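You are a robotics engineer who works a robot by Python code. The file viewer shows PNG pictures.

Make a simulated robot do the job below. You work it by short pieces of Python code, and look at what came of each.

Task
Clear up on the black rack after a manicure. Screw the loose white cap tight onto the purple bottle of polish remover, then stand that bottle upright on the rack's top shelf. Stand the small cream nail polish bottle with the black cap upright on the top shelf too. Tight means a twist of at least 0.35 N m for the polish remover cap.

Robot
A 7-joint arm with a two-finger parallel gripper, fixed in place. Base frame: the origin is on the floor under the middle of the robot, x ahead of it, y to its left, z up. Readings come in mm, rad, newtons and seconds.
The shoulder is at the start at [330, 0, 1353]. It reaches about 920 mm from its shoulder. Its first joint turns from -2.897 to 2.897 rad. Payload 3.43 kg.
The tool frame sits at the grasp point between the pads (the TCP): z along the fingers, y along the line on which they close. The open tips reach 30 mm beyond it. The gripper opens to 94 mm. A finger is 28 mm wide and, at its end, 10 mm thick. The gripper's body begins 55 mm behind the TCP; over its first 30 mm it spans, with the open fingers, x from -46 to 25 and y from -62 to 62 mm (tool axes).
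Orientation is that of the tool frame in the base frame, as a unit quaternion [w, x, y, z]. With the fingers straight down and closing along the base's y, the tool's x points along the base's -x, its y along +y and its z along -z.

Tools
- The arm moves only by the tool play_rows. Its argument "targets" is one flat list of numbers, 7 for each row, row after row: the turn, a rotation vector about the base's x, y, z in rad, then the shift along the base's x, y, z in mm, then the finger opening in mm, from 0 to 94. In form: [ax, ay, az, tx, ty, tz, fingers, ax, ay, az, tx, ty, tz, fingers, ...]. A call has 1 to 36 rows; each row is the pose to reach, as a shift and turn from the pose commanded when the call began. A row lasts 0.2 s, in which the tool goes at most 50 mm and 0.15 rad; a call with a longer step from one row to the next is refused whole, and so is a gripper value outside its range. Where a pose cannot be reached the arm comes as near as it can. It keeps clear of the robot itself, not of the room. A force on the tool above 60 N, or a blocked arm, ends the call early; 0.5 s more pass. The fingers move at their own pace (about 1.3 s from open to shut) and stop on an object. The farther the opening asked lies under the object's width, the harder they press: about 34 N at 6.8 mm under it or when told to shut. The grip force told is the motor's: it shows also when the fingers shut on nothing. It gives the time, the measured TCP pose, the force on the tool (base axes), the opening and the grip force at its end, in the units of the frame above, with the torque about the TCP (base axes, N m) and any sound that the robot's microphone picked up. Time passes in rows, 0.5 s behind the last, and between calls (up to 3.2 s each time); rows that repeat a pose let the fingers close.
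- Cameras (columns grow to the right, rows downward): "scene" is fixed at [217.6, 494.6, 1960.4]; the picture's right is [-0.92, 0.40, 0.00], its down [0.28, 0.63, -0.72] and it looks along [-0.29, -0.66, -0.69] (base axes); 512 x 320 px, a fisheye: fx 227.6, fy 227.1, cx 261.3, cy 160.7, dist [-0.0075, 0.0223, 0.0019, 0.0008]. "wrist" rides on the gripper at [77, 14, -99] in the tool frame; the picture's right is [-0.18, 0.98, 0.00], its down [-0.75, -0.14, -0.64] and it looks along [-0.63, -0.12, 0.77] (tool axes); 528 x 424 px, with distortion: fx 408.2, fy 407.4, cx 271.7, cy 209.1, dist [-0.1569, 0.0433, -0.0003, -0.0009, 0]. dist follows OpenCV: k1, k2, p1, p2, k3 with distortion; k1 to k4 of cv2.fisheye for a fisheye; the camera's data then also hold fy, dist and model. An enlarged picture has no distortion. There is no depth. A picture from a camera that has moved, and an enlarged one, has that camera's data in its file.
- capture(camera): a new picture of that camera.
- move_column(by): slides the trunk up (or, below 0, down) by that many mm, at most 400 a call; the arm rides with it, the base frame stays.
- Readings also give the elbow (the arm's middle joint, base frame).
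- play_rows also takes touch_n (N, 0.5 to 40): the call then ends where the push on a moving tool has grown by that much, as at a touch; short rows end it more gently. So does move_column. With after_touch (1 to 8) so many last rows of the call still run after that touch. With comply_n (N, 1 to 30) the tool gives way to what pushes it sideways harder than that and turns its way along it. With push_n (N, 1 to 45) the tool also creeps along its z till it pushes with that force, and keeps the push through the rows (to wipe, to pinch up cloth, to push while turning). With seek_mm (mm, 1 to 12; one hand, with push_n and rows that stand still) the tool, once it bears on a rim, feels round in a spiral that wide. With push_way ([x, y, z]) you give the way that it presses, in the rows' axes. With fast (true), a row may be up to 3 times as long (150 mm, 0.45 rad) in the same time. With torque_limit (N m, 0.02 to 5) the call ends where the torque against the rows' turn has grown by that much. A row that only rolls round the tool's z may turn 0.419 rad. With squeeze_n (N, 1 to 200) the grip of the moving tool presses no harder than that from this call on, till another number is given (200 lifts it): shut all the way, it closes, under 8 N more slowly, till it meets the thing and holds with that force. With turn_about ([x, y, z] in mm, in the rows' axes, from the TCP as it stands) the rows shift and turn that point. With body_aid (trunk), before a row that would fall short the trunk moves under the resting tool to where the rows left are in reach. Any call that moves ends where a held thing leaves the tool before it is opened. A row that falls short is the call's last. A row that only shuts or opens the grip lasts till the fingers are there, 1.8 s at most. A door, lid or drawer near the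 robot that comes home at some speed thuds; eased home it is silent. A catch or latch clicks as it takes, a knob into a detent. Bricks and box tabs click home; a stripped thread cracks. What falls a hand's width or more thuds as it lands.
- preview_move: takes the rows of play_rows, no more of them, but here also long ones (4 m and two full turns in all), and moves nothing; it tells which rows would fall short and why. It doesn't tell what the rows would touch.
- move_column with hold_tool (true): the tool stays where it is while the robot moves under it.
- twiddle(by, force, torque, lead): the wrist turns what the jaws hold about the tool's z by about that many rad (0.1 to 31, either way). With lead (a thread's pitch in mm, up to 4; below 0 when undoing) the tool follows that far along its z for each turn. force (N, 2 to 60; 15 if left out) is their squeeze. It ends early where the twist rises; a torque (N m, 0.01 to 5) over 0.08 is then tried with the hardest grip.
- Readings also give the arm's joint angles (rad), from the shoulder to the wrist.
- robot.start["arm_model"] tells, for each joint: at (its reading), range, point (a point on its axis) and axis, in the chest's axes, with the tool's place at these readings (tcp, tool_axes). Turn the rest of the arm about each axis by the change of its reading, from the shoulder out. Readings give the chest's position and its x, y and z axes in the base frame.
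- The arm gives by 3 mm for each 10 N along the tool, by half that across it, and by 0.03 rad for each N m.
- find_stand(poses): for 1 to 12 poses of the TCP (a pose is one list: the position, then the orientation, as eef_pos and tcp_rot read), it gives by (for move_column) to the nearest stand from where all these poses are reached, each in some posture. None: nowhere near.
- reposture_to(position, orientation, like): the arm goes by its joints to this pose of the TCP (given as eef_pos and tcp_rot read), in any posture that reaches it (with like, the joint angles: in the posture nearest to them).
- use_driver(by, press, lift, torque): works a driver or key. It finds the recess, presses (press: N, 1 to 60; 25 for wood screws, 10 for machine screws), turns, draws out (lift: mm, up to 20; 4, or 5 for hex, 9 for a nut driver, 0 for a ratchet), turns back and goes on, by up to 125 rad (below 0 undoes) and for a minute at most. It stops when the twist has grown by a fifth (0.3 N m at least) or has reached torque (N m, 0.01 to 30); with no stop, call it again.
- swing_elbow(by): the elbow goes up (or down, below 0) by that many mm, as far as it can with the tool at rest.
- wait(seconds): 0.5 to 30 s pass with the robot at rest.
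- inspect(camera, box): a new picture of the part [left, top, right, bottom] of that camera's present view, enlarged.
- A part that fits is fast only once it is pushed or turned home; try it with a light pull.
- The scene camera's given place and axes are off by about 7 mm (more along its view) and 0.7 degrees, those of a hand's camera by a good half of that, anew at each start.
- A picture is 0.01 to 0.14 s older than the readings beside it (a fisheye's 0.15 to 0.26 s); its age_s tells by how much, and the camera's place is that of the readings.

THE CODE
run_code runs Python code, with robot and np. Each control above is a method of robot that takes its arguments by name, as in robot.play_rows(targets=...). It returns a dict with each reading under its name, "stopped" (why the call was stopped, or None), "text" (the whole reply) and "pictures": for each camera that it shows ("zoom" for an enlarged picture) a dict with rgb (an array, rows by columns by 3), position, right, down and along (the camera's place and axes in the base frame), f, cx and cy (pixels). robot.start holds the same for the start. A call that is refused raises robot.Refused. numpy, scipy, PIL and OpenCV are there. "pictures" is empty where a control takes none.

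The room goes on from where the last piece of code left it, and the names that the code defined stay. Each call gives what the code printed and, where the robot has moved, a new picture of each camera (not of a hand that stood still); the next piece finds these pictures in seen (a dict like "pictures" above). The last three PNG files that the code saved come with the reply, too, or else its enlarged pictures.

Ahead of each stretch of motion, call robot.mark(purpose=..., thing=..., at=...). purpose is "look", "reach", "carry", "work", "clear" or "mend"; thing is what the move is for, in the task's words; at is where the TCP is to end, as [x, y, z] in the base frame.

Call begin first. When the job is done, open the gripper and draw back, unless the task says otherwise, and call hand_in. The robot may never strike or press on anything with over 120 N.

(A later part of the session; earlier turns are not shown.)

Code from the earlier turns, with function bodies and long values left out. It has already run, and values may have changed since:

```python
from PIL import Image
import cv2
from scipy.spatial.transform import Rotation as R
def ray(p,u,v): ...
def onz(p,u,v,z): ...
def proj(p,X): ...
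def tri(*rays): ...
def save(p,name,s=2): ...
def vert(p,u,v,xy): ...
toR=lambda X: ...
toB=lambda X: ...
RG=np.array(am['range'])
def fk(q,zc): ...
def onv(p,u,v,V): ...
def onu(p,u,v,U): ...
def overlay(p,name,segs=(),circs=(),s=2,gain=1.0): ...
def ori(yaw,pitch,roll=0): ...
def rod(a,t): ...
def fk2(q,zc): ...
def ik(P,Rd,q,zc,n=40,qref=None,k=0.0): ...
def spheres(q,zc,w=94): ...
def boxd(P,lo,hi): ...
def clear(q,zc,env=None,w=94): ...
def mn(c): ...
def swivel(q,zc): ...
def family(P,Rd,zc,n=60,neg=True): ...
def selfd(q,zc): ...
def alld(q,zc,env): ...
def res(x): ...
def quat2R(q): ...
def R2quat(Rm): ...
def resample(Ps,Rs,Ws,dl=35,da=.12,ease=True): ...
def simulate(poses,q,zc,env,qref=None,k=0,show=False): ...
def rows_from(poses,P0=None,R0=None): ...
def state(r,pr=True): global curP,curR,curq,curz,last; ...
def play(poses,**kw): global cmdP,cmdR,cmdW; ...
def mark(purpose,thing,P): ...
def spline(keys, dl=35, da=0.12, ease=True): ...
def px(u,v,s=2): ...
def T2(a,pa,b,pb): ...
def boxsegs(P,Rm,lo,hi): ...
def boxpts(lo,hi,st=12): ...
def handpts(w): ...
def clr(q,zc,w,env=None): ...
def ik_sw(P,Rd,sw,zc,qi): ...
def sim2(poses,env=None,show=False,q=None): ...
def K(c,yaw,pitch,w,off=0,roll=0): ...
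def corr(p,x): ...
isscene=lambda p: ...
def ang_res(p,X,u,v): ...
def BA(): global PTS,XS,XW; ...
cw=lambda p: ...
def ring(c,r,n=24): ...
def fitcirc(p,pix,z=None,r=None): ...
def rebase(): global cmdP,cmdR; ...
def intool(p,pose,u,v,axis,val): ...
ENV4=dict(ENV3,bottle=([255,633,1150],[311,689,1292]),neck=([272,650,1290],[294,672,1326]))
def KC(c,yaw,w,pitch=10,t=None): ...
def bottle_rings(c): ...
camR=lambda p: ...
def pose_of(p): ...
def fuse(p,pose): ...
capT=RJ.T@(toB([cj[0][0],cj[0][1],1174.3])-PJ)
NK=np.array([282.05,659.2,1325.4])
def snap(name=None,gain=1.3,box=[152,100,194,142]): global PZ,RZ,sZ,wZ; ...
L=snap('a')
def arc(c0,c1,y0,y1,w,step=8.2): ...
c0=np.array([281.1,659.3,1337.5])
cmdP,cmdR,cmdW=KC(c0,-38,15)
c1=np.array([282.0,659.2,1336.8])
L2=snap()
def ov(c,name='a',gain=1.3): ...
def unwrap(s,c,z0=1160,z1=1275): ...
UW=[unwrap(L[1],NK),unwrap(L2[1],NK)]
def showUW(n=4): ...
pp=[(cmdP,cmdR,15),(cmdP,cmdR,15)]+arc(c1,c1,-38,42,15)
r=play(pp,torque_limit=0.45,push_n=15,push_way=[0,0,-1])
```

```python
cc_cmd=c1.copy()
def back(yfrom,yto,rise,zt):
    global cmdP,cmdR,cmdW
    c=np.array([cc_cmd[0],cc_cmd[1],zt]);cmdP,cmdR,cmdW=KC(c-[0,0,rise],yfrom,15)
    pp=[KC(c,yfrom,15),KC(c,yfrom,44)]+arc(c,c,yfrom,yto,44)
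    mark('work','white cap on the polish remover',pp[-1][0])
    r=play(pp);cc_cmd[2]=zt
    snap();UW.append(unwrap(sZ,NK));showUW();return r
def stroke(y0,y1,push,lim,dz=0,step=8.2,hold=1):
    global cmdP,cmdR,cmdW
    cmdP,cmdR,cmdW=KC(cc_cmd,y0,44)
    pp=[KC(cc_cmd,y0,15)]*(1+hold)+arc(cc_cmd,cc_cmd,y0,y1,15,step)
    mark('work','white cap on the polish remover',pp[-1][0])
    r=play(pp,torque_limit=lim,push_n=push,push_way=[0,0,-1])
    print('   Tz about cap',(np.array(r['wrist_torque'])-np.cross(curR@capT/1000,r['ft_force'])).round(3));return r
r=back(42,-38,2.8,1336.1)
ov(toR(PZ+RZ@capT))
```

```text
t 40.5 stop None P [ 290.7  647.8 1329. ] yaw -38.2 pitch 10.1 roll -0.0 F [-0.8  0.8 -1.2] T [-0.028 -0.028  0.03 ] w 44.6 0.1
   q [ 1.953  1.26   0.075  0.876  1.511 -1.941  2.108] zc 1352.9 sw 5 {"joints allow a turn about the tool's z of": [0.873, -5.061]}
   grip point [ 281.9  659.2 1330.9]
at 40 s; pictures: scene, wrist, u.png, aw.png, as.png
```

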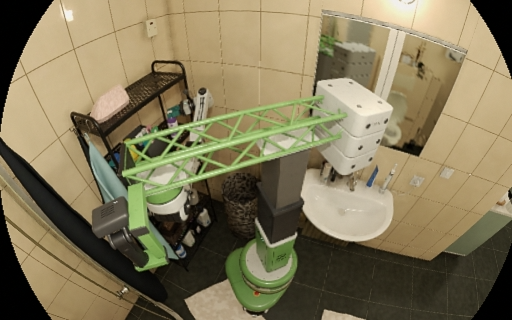

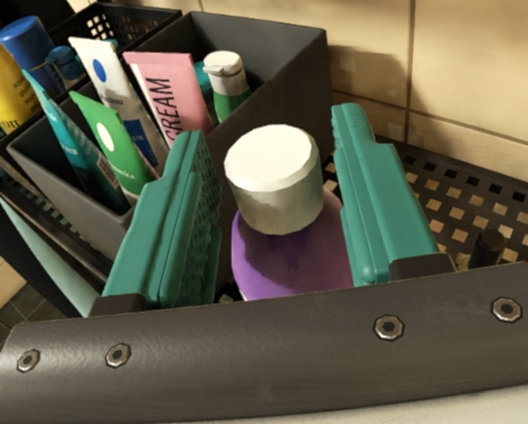

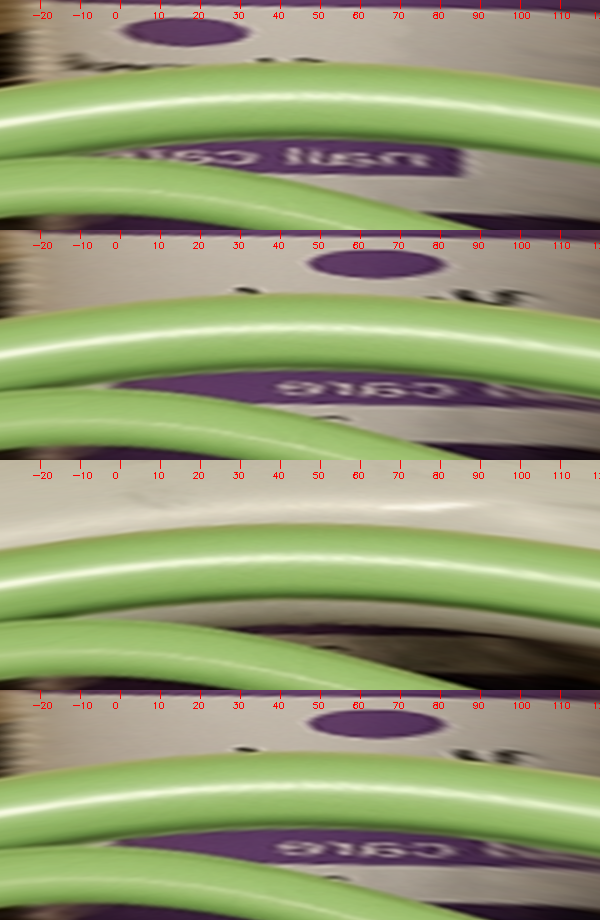

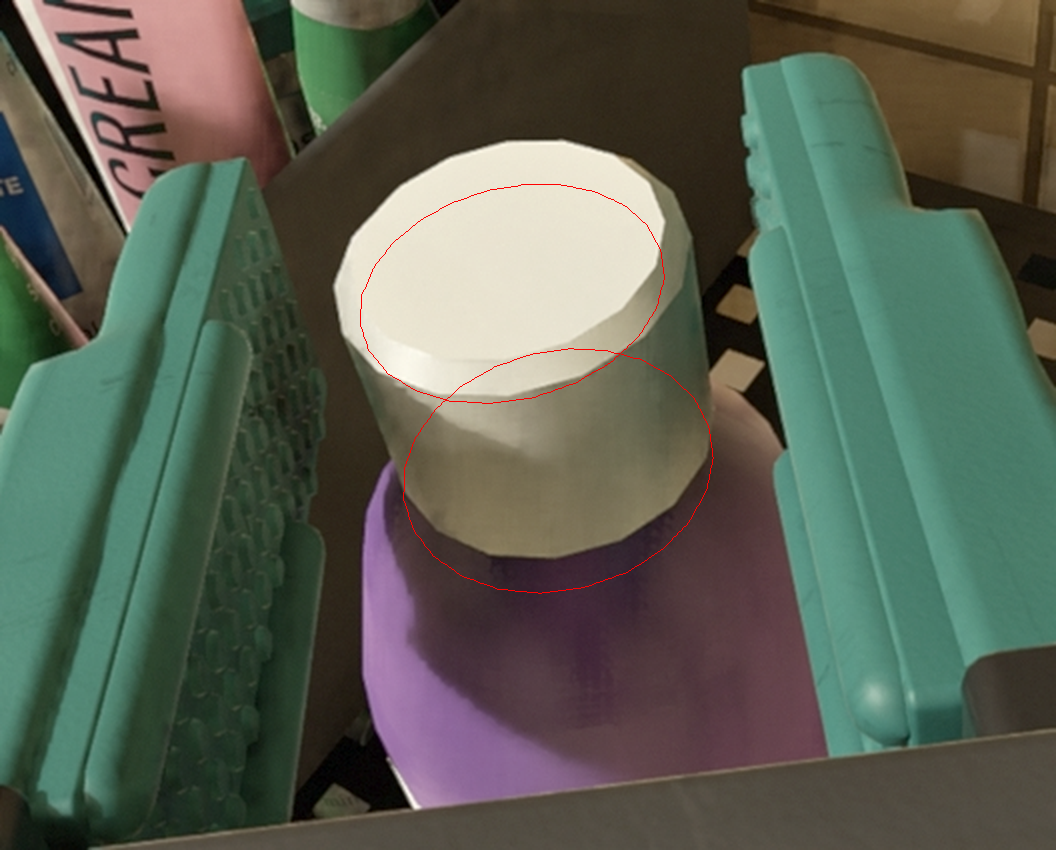

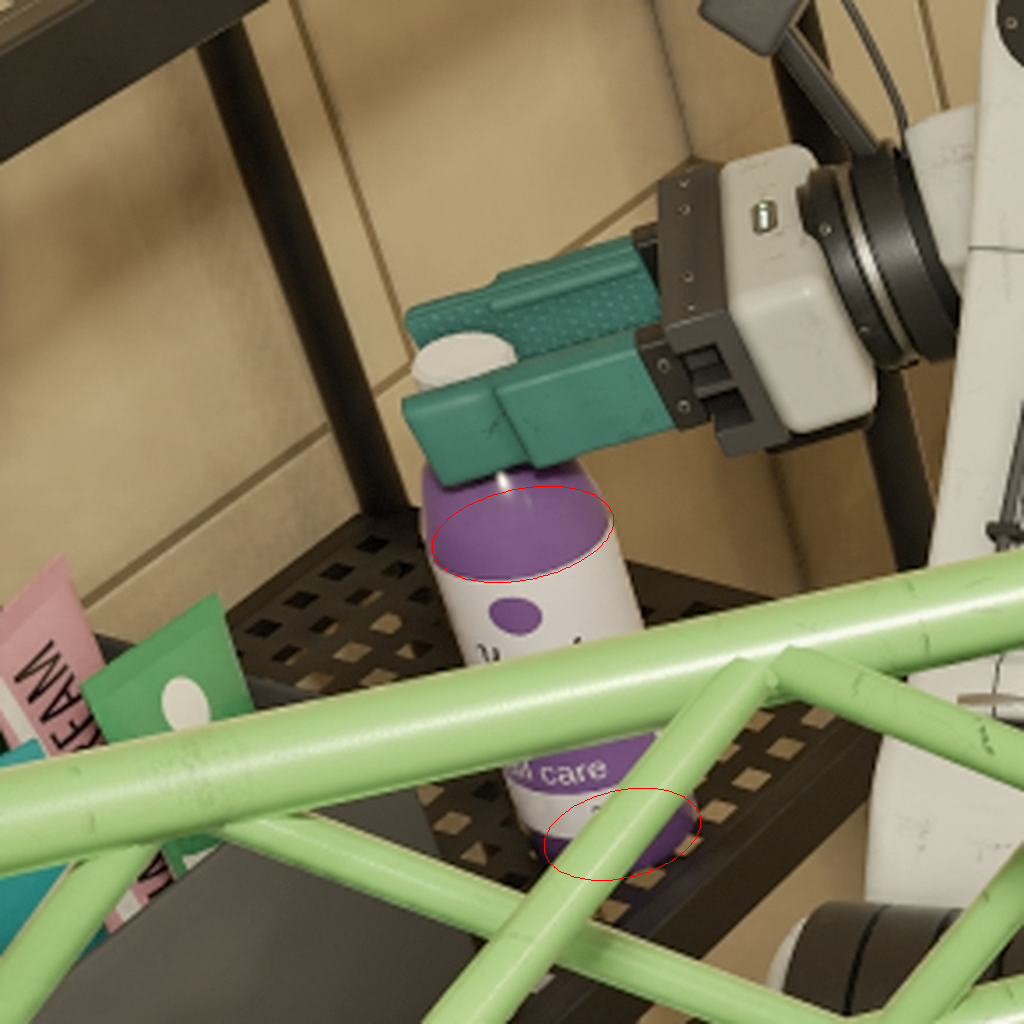

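```python
cc_cmd[2]=1331.1
r=stroke(-38,42,15,0.45);snap()
if r['stopped'] is None and abs(r['wrist_torque'][2])<0.12:
    r=back(42,-38,8.3,1331.1)
ov([NK[0],NK[1],1335.3])
```

```text
t 44.5 stop None P [ 270.8  647.1 1328.6] yaw 42.1 pitch 9.2 roll -0.2 F [ 1.7  0.6 13.9] T [-0.007 -0.219 -0.01 ] w 29.5 33.7
   q [ 1.487  0.693  0.134  1.99   0.058 -1.274  3.026] zc 1353.0 sw 13 {"joints allow a turn about the tool's z of": [1.745, -6.283]}
   Tz about cap [0.05  0.172 0.003]
   grip point [ 281.   658.5 1330.7]
t 47.8 stop None P [ 291.   647.1 1329.5] yaw -38.0 pitch 10.1 roll -0.3 F [-0.2 -0.4  0.1] T [ 0.007 -0.007  0.01 ] w 44.6 0.0
   q [ 1.941  1.258  0.101  0.885  1.491 -1.95   2.108] zc 1352.9 sw 7 {"joints allow a turn about the tool's z of": [0.873, -5.061]}
   grip point [ 280.8  659.1 1331.8]
at 48 s; pictures: scene, wrist, u.png, aw.png, as.png
```

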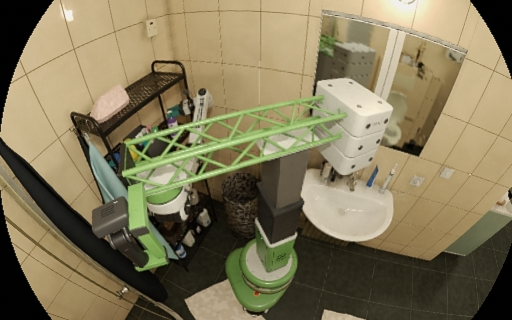

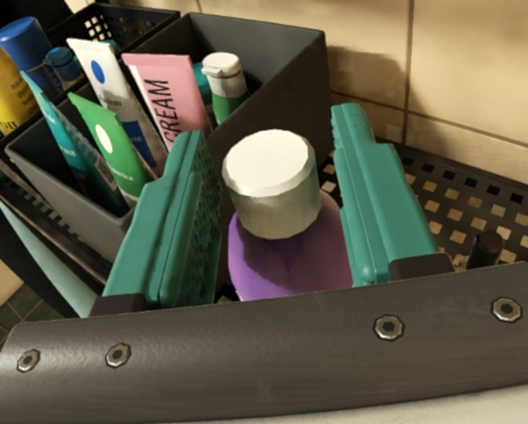

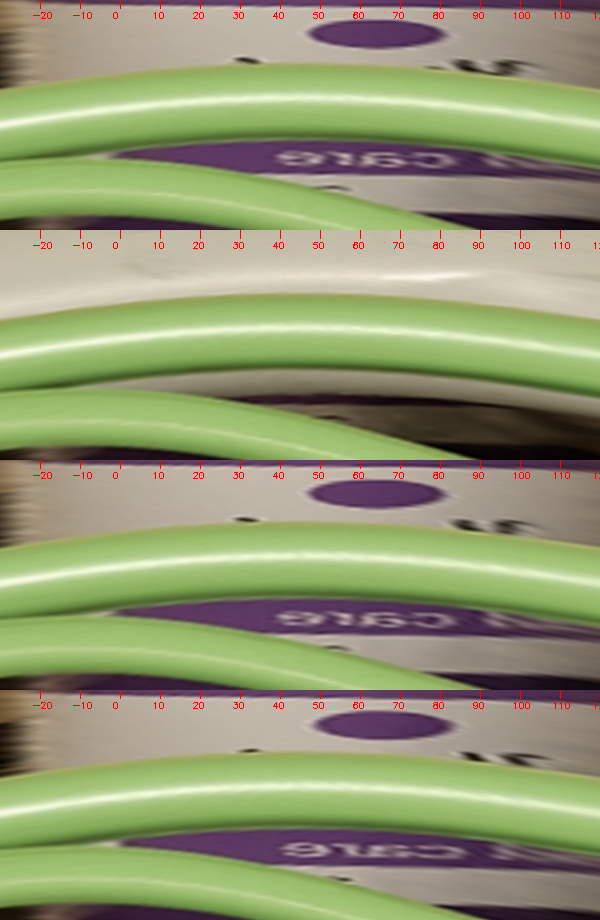

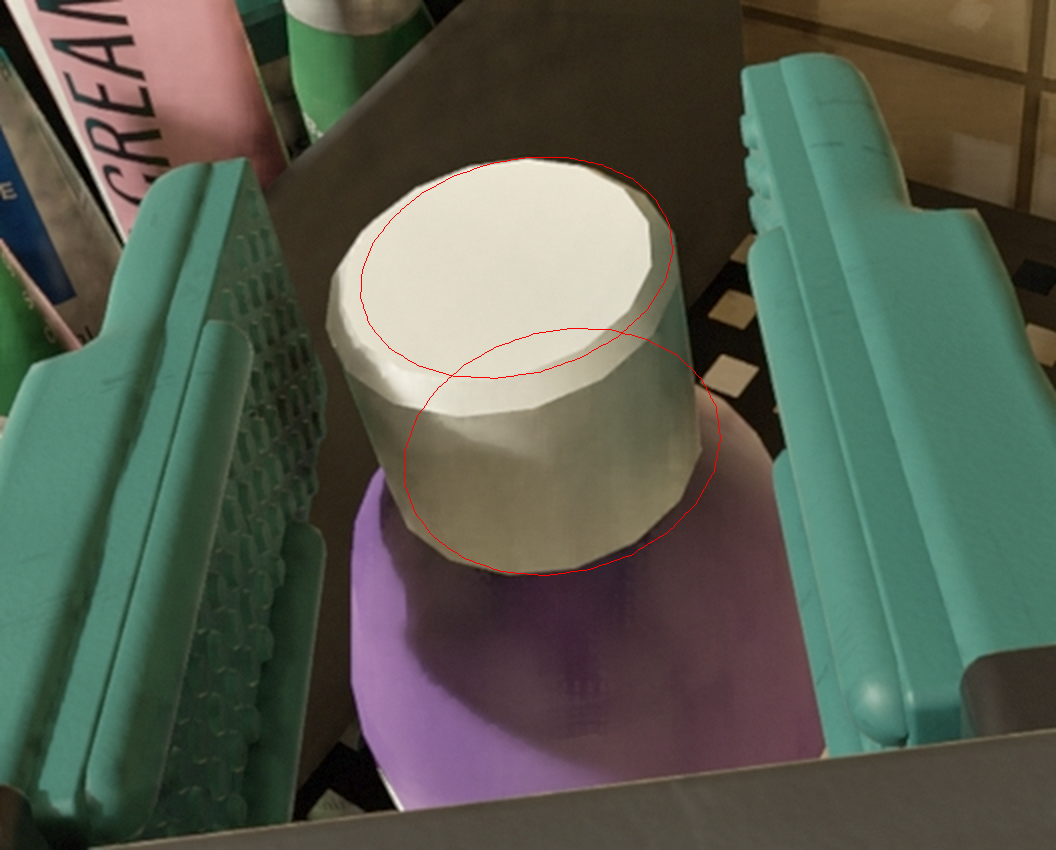

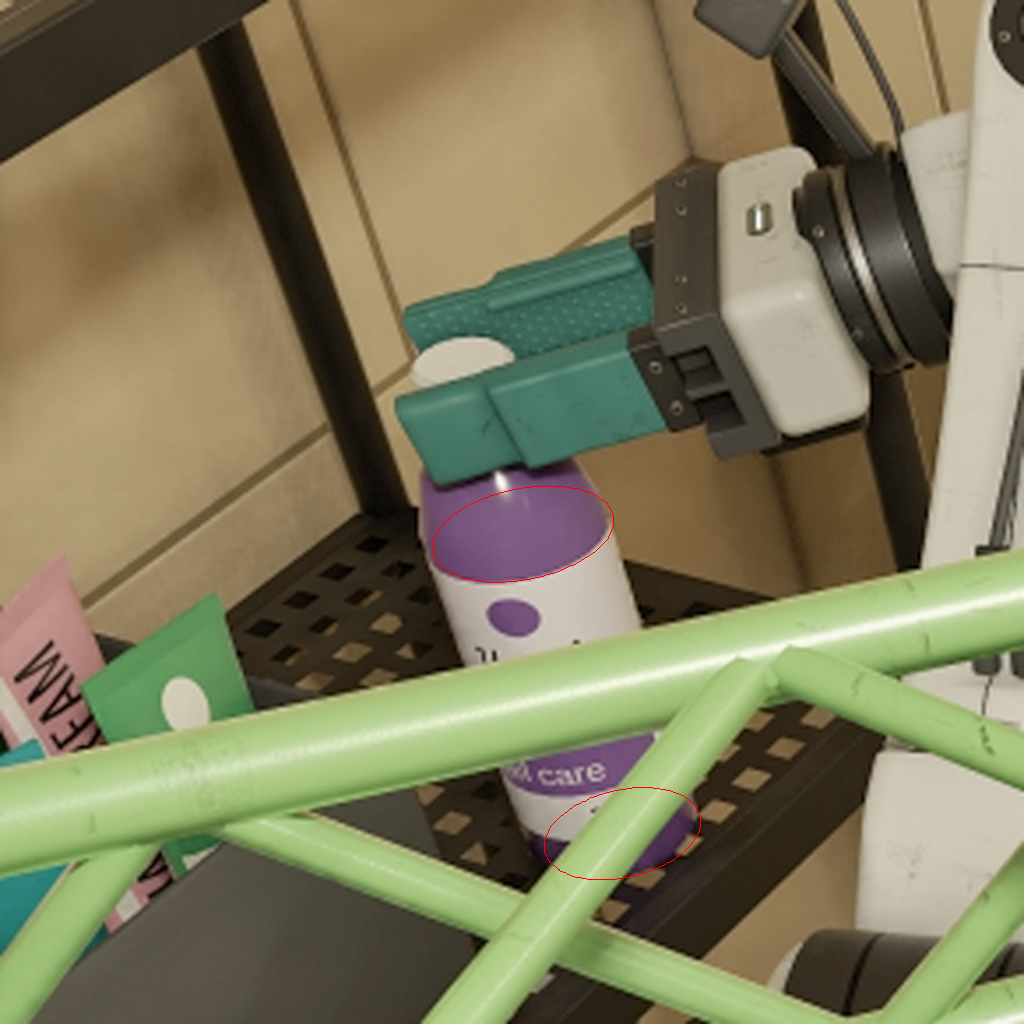

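```python
def capoff(u,v,z):
    c=toR(onz(wZ,*px(u,v),z));g=toR(PZ+RZ@capT);c=c+toR(RZ[:,2])*0.95   # ellipse centre bias
    print('cap',c.round(1),'offset',(c-g).round(1));return (c-g)[:2]
d=capoff(496,269,1334.8)
def stroke(y0,y1,push,lim,d=(0,0),step=8.2,hold=1):
    global cmdP,cmdR,cmdW
    cmdP,cmdR,cmdW=KC(cc_cmd,y0,44)
    cc_cmd[:2]+=d
    pp=[KC(cc_cmd,y0,40),KC(cc_cmd,y0,15)]
    cc_cmd[:2]+=np.array([.77,.63])*.05*push
    pp+=[KC(cc_cmd,y0,15)]*hold+arc(cc_cmd,cc_cmd,y0,y1,15,step)
    mark('work','white cap on the polish remover',pp[-1][0])
    r=play(pp,torque_limit=lim,push_n=push,push_way=[0,0,-1])
    print('   Tz about cap',(np.array(r['wrist_torque'])-np.cross(curR@capT/1000,r['ft_force'])).round(3));return r
def regrip(y0,d):
    global cmdP,cmdR,cmdW
    cmdP,cmdR,cmdW=KC(cc_cmd,y0,44);cc_cmd[:2]+=d
    mark('work','white cap on the polish remover',KC(cc_cmd,y0,15)[0])
    return play([KC(cc_cmd,y0,40),KC(cc_cmd,y0,15)])
RAD=np.array([.77,.63])*.05
def turn(y0,y1,push,lim,step=8.2,hold=2):
    global cmdP,cmdR,cmdW
    cmdP,cmdR,cmdW=KC(cc_cmd,y0,15);cc_cmd[:2]+=RAD*push
    pp=[KC(cc_cmd,y0,15)]*hold+arc(cc_cmd,cc_cmd,y0,y1,15,step)
    mark('work','white cap on the polish remover',pp[-1][0])
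    r=play(pp,torque_limit=lim,push_n=push,push_way=[0,0,-1])
    print('   T about cap',(np.array(r['wrist_torque'])-np.cross(curR@capT/1000,r['ft_force'])).round(3));return r
def back(yfrom,yto,rise,zt,push=15):
    global cmdP,cmdR,cmdW
    cmdP,cmdR,cmdW=KC([cc_cmd[0],cc_cmd[1],zt-rise],yfrom,15);cc_cmd[:2]-=RAD*push;cc_cmd[2]=zt;c=cc_cmd.copy()
    pp=[KC(c,yfrom,15),KC(c,yfrom,44)]+arc(c,c,yfrom,yto,44)
    mark('work','white cap on the polish remover',pp[-1][0])
    r=play(pp);snap();UW.append(unwrap(sZ,NK));showUW();return r
regrip(-38,d)
r=turn(-38,42,15,0.2);snap()
if r['stopped'] is None and abs(r['wrist_torque'][2])<0.1:
    r=back(42,-38,7.8,1330.6)
ov(toR(PZ+RZ@capT)+[0,0,3])
```

```text
cap [ 280.2  658.8 1334.6] offset [-0.6 -0.3  2.9]
t 49.1 stop None P [ 291.3  647.2 1329.2] yaw -37.9 pitch 10.5 roll -0.2 F [ 0.1  0.3 -1. ] T [ 0.035 -0.007  0.01 ] w 30.3 34.2
   q [ 1.962  1.258  0.051  0.885  1.527 -1.932  2.112] zc 1353.0 sw 4 {"joints allow a turn about the tool's z of": [0.873, -5.061]}
t 52.5 stop None P [ 271.   646.6 1327.6] yaw 41.9 pitch 9.4 roll -0.3 F [ 0.6 -1.6 15.4] T [-0.064 -0.163  0.14 ] w 30.2 34.2
   q [ 1.491  0.695  0.133  1.991  0.061 -1.281  3.023] zc 1353.1 sw 13 {"joints allow a turn about the tool's z of": [1.745, -6.283]}
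   T about cap [0.158 0.176 0.163]
   grip point [ 280.7  657.8 1330. ]
at 53 s; pictures: scene, wrist, aw.png, as.png
```

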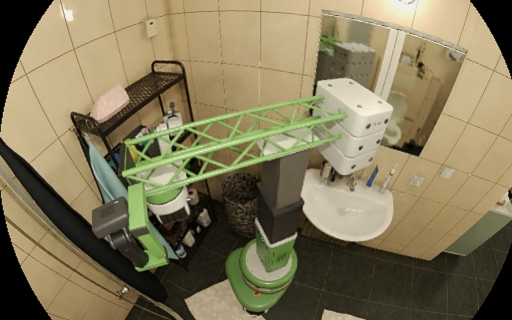

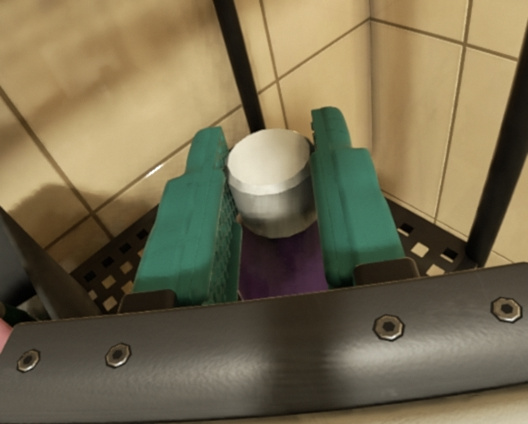

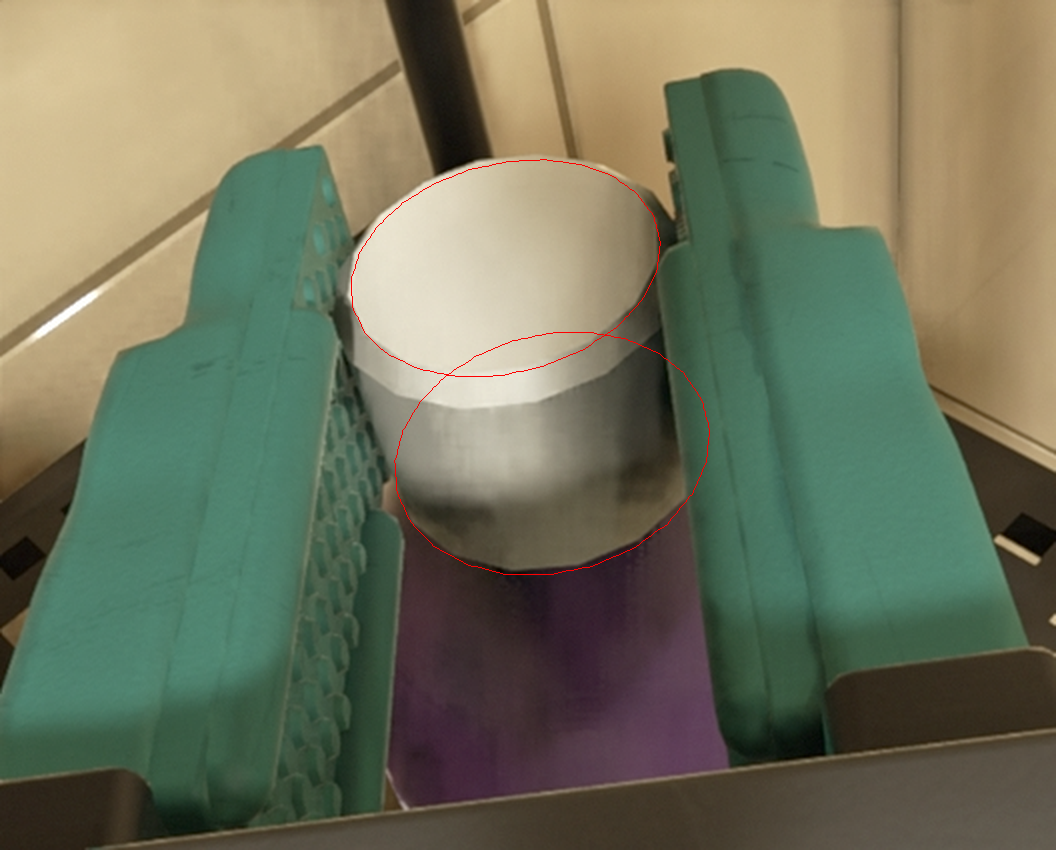

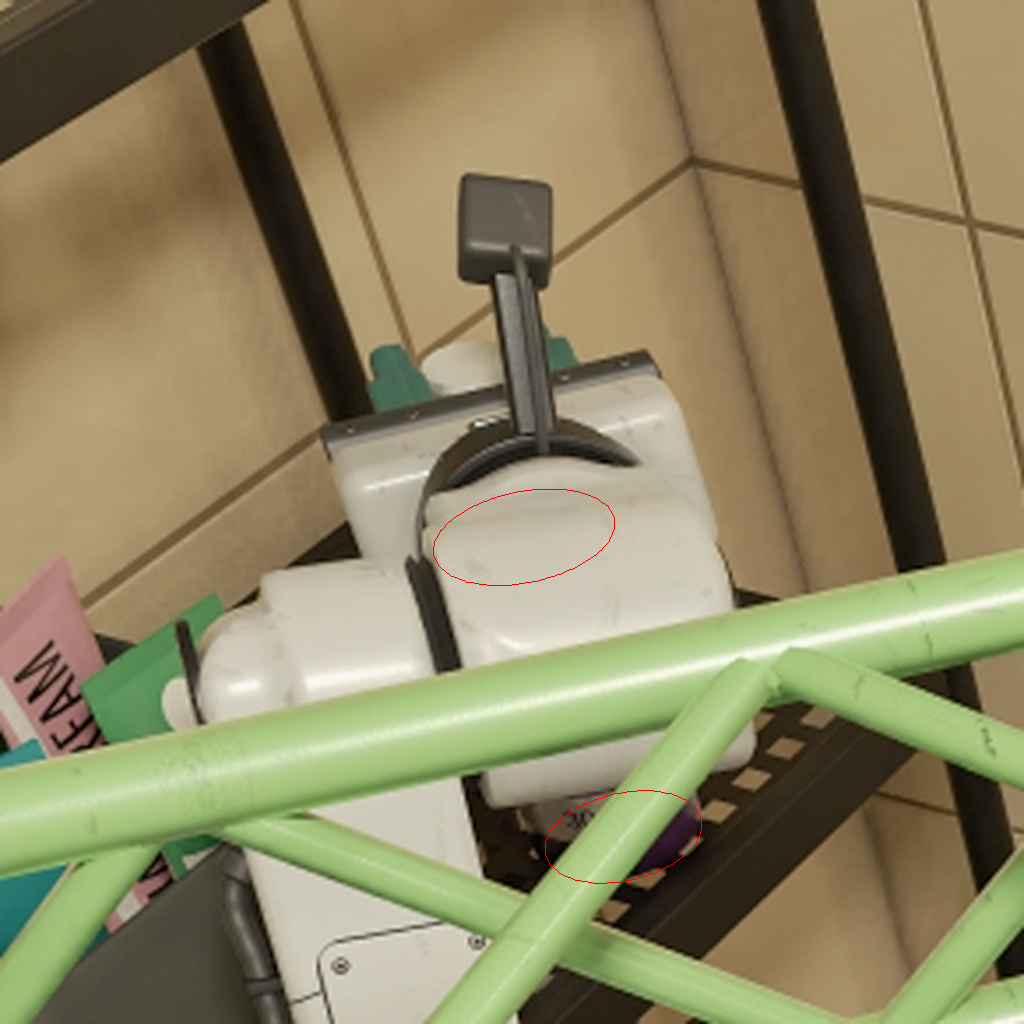

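```python
r=back(42,-15,8.0,1330.6)
ov(toR(PZ+RZ@capT)+[0,0,3])
CJ=np.array([.00065,.00065,.0006,.0006,.0015,.0015,.02])
def defl(q,F,T=np.zeros(3)):
    p,Rt,pts,axs=fk2(q,curz);c=p+Rt@capT
    J=np.vstack([np.cross(axs,(c-pts)/1000).T,axs.T]);d=J@(CJ*(J.T@np.r_[F,T]));return d[:3]*1000,d[3:]
for q in(curq,[1.491,0.695,0.133,1.991,0.061,-1.281,3.023]):
    a,b=defl(np.array(q),[0,0,15.]);print(toR(a),np.degrees(fk2(np.array(q),curz)[1].T@b))
```

```text
t 55.4 stop None P [ 285.6  643.4 1329. ] yaw -14.6 pitch 10.1 roll -0.3 F [ 0.9 -0.2 -0.2] T [-0.007 -0.035 -0.01 ] w 44.2 0.0
   q [ 1.763  0.997  0.328  1.499  1.161 -1.817  2.407] zc 1352.9 sw 20 {"joints allow a turn about the tool's z of": [0.698, -5.411]}
   grip point [ 281.2  657.6 1331. ]
[ 0.014 -0.013  6.177] [-0.151  0.439 -0.517]
[-0.468 -0.312  6.723] [-0.034  0.847 -0.033]
at 55 s; pictures: scene, wrist, u.png, aw.png, as.png
```

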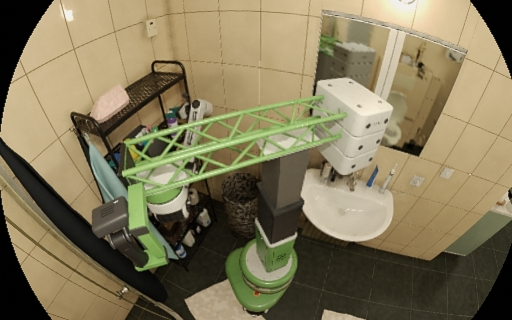

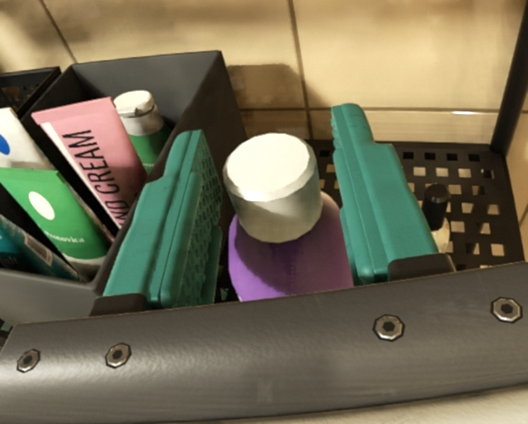

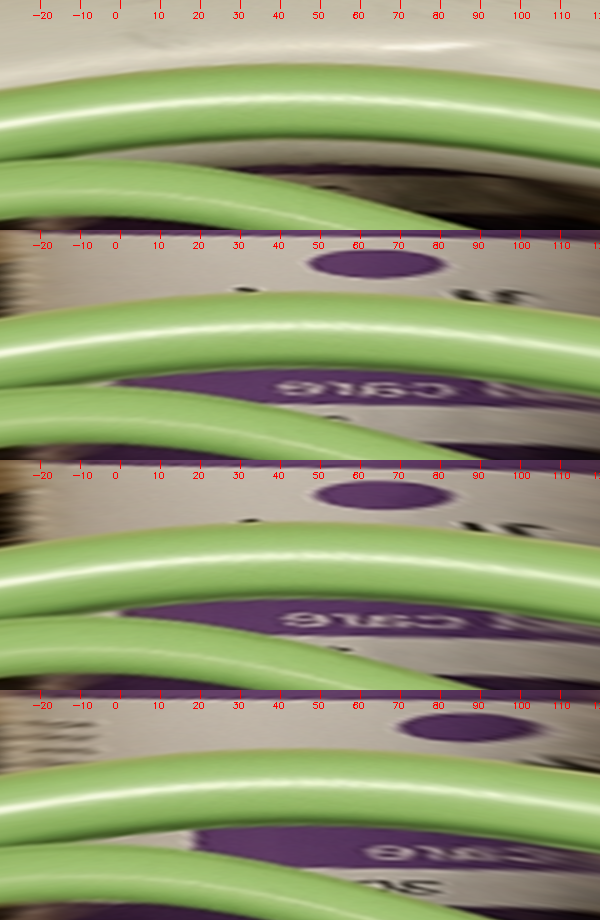

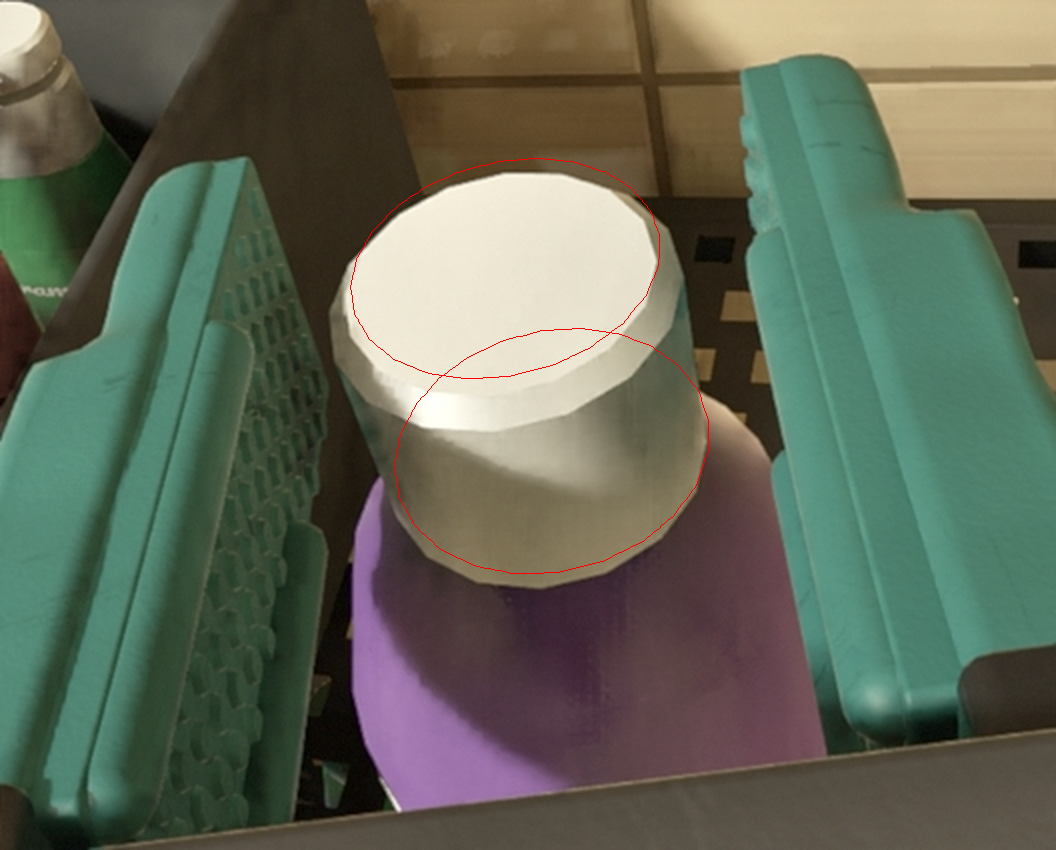

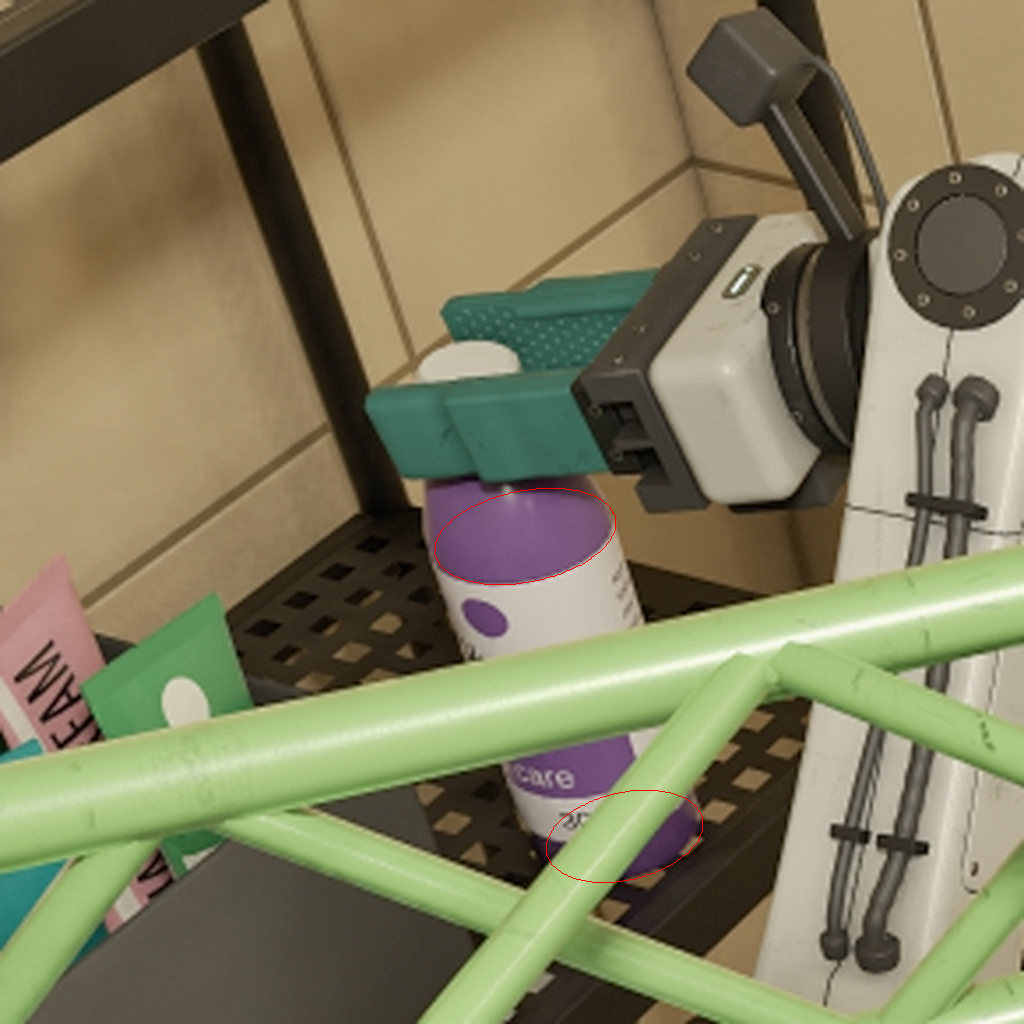

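```python
d=capoff(501,283,1333.5)
regrip(-15,d*0.8)
def loaded(c,yaw,F,q):
    P,Rm,w=KC(c,yaw,15);q,_=ik(P,Rm,q,curz);a,b=defl(q,[0,0,F*1.08])
    R2=R.from_rotvec(-b).as_matrix()@Rm
    return (toB(c)-a-R2@capT,R2,15),q
qn=np.clip(curq,RG[:,0],RG[:,1]);pp=[]
for F in(6,14,22,30,36,40,42):
    ps,qn=loaded(cc_cmd,-15,F,qn);pp.append(ps)
r=play(pp);print('   T about cap',(np.array(r['wrist_torque'])-np.cross(curR@capT/1000,r['ft_force'])).round(3))
snap();ov(toR(PZ+RZ@capT)+[0,0,2.5]);UW.append(unwrap(sZ,NK))
```

```text
cap [ 281.1  656.6 1333.3] offset [-0.1 -1.1  2.3]
t 56.5 stop None P [ 285.2  642.3 1329.7] yaw -14.6 pitch 10.1 roll -0.3 F [-0.8  0.2  0.5] T [ 0.021  0.021 -0.03 ] w 29.9 33.9
   q [ 1.763  0.997  0.33   1.499  1.161 -1.819  2.405] zc 1352.9 sw 20 {"joints allow a turn about the tool's z of": [0.698, -5.411]}
t 58.2 stop None P [ 283.8  642.1 1328.6] yaw -14.6 pitch 9.6 roll 0.0 F [ 2.8  2.  40.2] T [ 0.502  0.049 -0.16 ] w 29.9 33.8
   q [ 1.81   0.977  0.257  1.504  1.216 -1.772  2.428] zc 1353.6 sw 16 {"joints allow a turn about the tool's z of": [0.698, -5.411]}
   T about cap [-0.029  0.122 -0.112]
   grip point [ 279.9  656.6 1330.7]
at 58 s; pictures: scene, wrist, aw.png, as.png
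```

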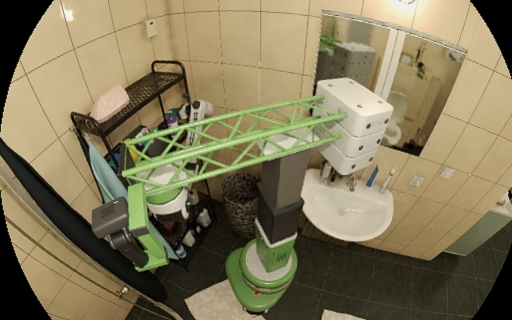

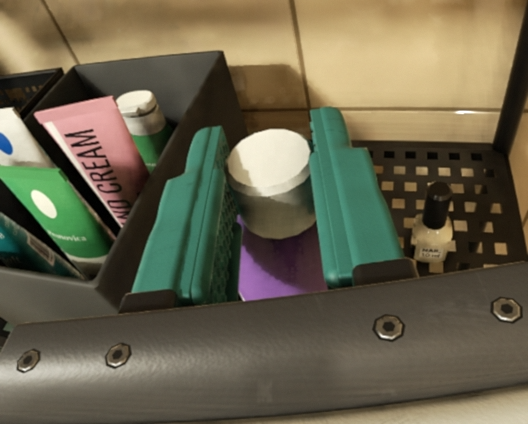

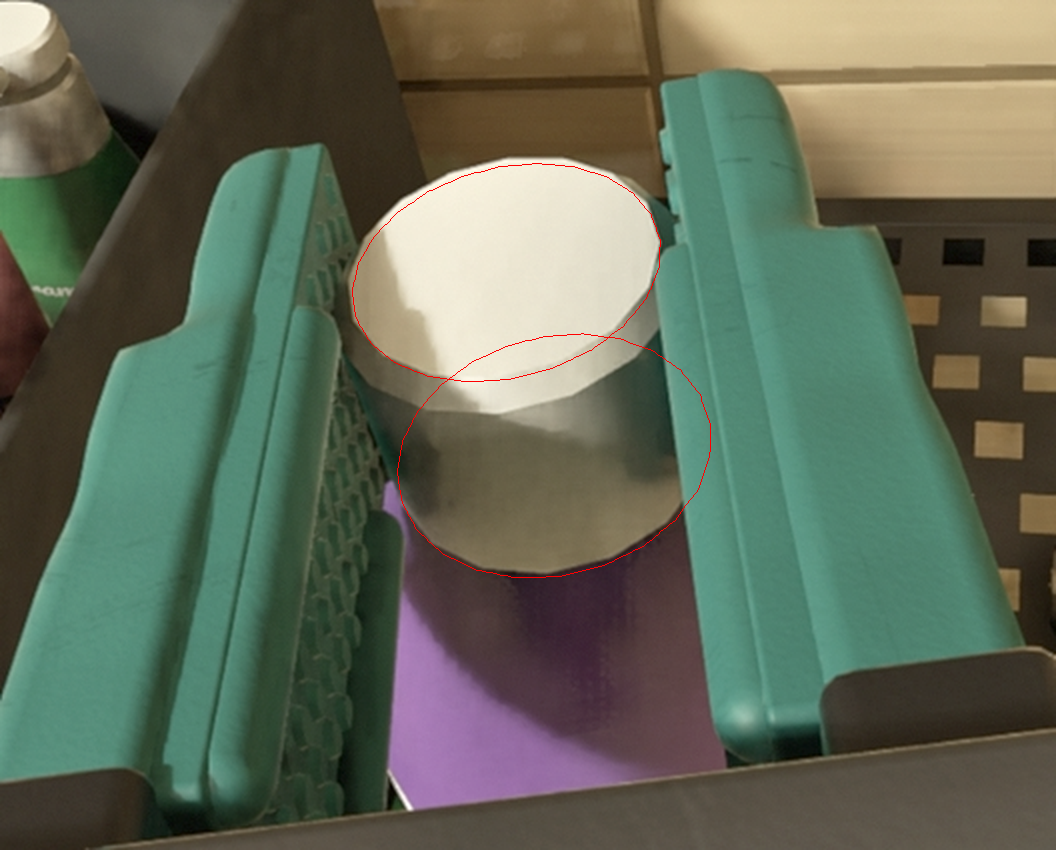

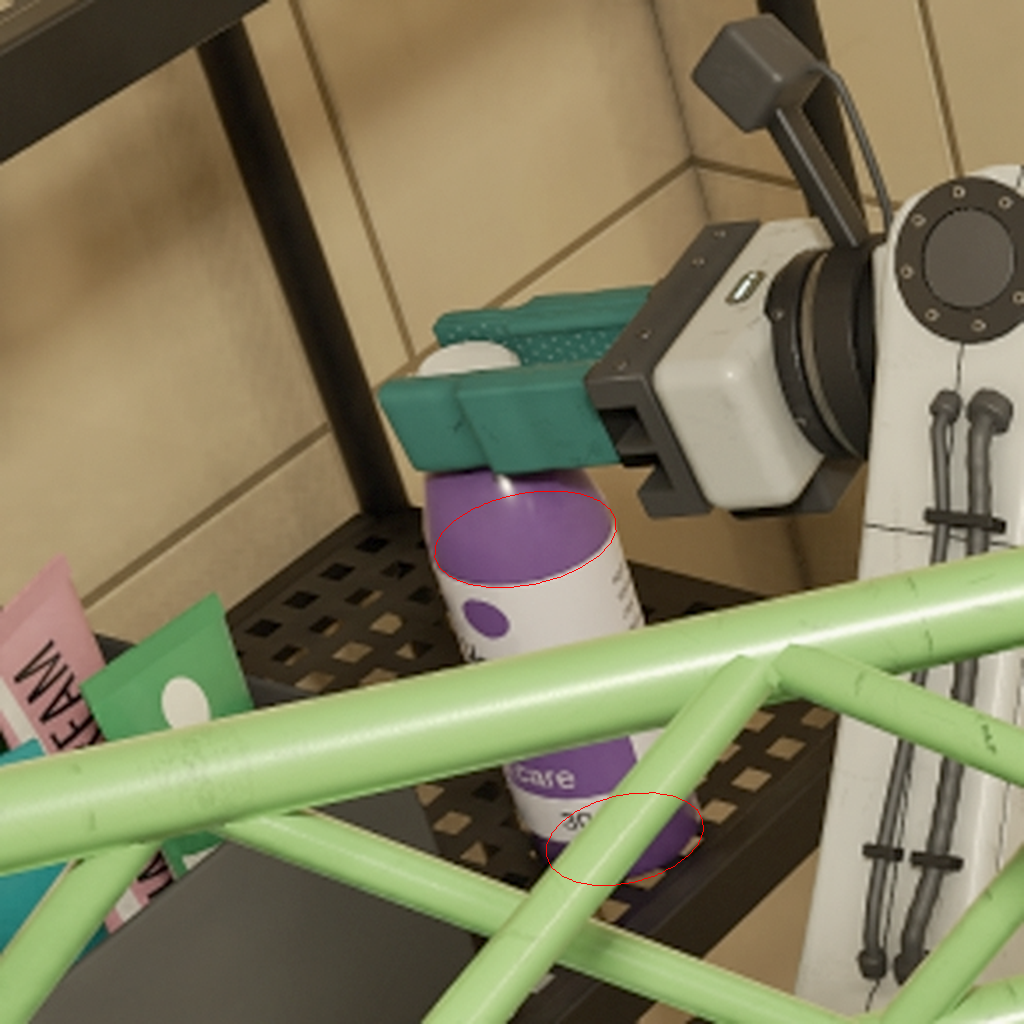

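```python
Lp=(wZ,sZ)
pp=[]
for i,y in enumerate(np.arange(-12,16,3.)):
    ps,qn=loaded(cc_cmd+np.array([.7,.4,0])*min(1,(i+1)/2),y,min(46,44+2*i),qn);pp.append(ps)
mark('work','white cap on the polish remover',KC(cc_cmd,15,15)[0])
r=play(pp,torque_limit=0.65);print('   T about cap',(np.array(r['wrist_torque'])-np.cross(curR@capT/1000,r['ft_force'])).round(3))
snap();ov(toR(PZ+RZ@capT)+[0,0,2.5]);UW.append(unwrap(sZ,NK));showUW(2)
```

```text
t 61.5 stop None P [ 277.1  641.3 1323.9] yaw 14.5 pitch 10.0 roll 0.3 F [ 0.5 -0.8 34.8] T [ 0.509 -0.24   0.35 ] w 29.5 33.9
   q [ 1.674  0.777  0.208  1.902  0.728 -1.497  2.721] zc 1353.2 sw 14 {"joints allow a turn about the tool's z of": [1.745, -6.283]}
   T about cap [-0.087  0.071  0.36 ]
   grip point [ 280.9  656.2 1326.2]
at 61 s; pictures: scene, wrist, aw.png, as.png, u.png
```

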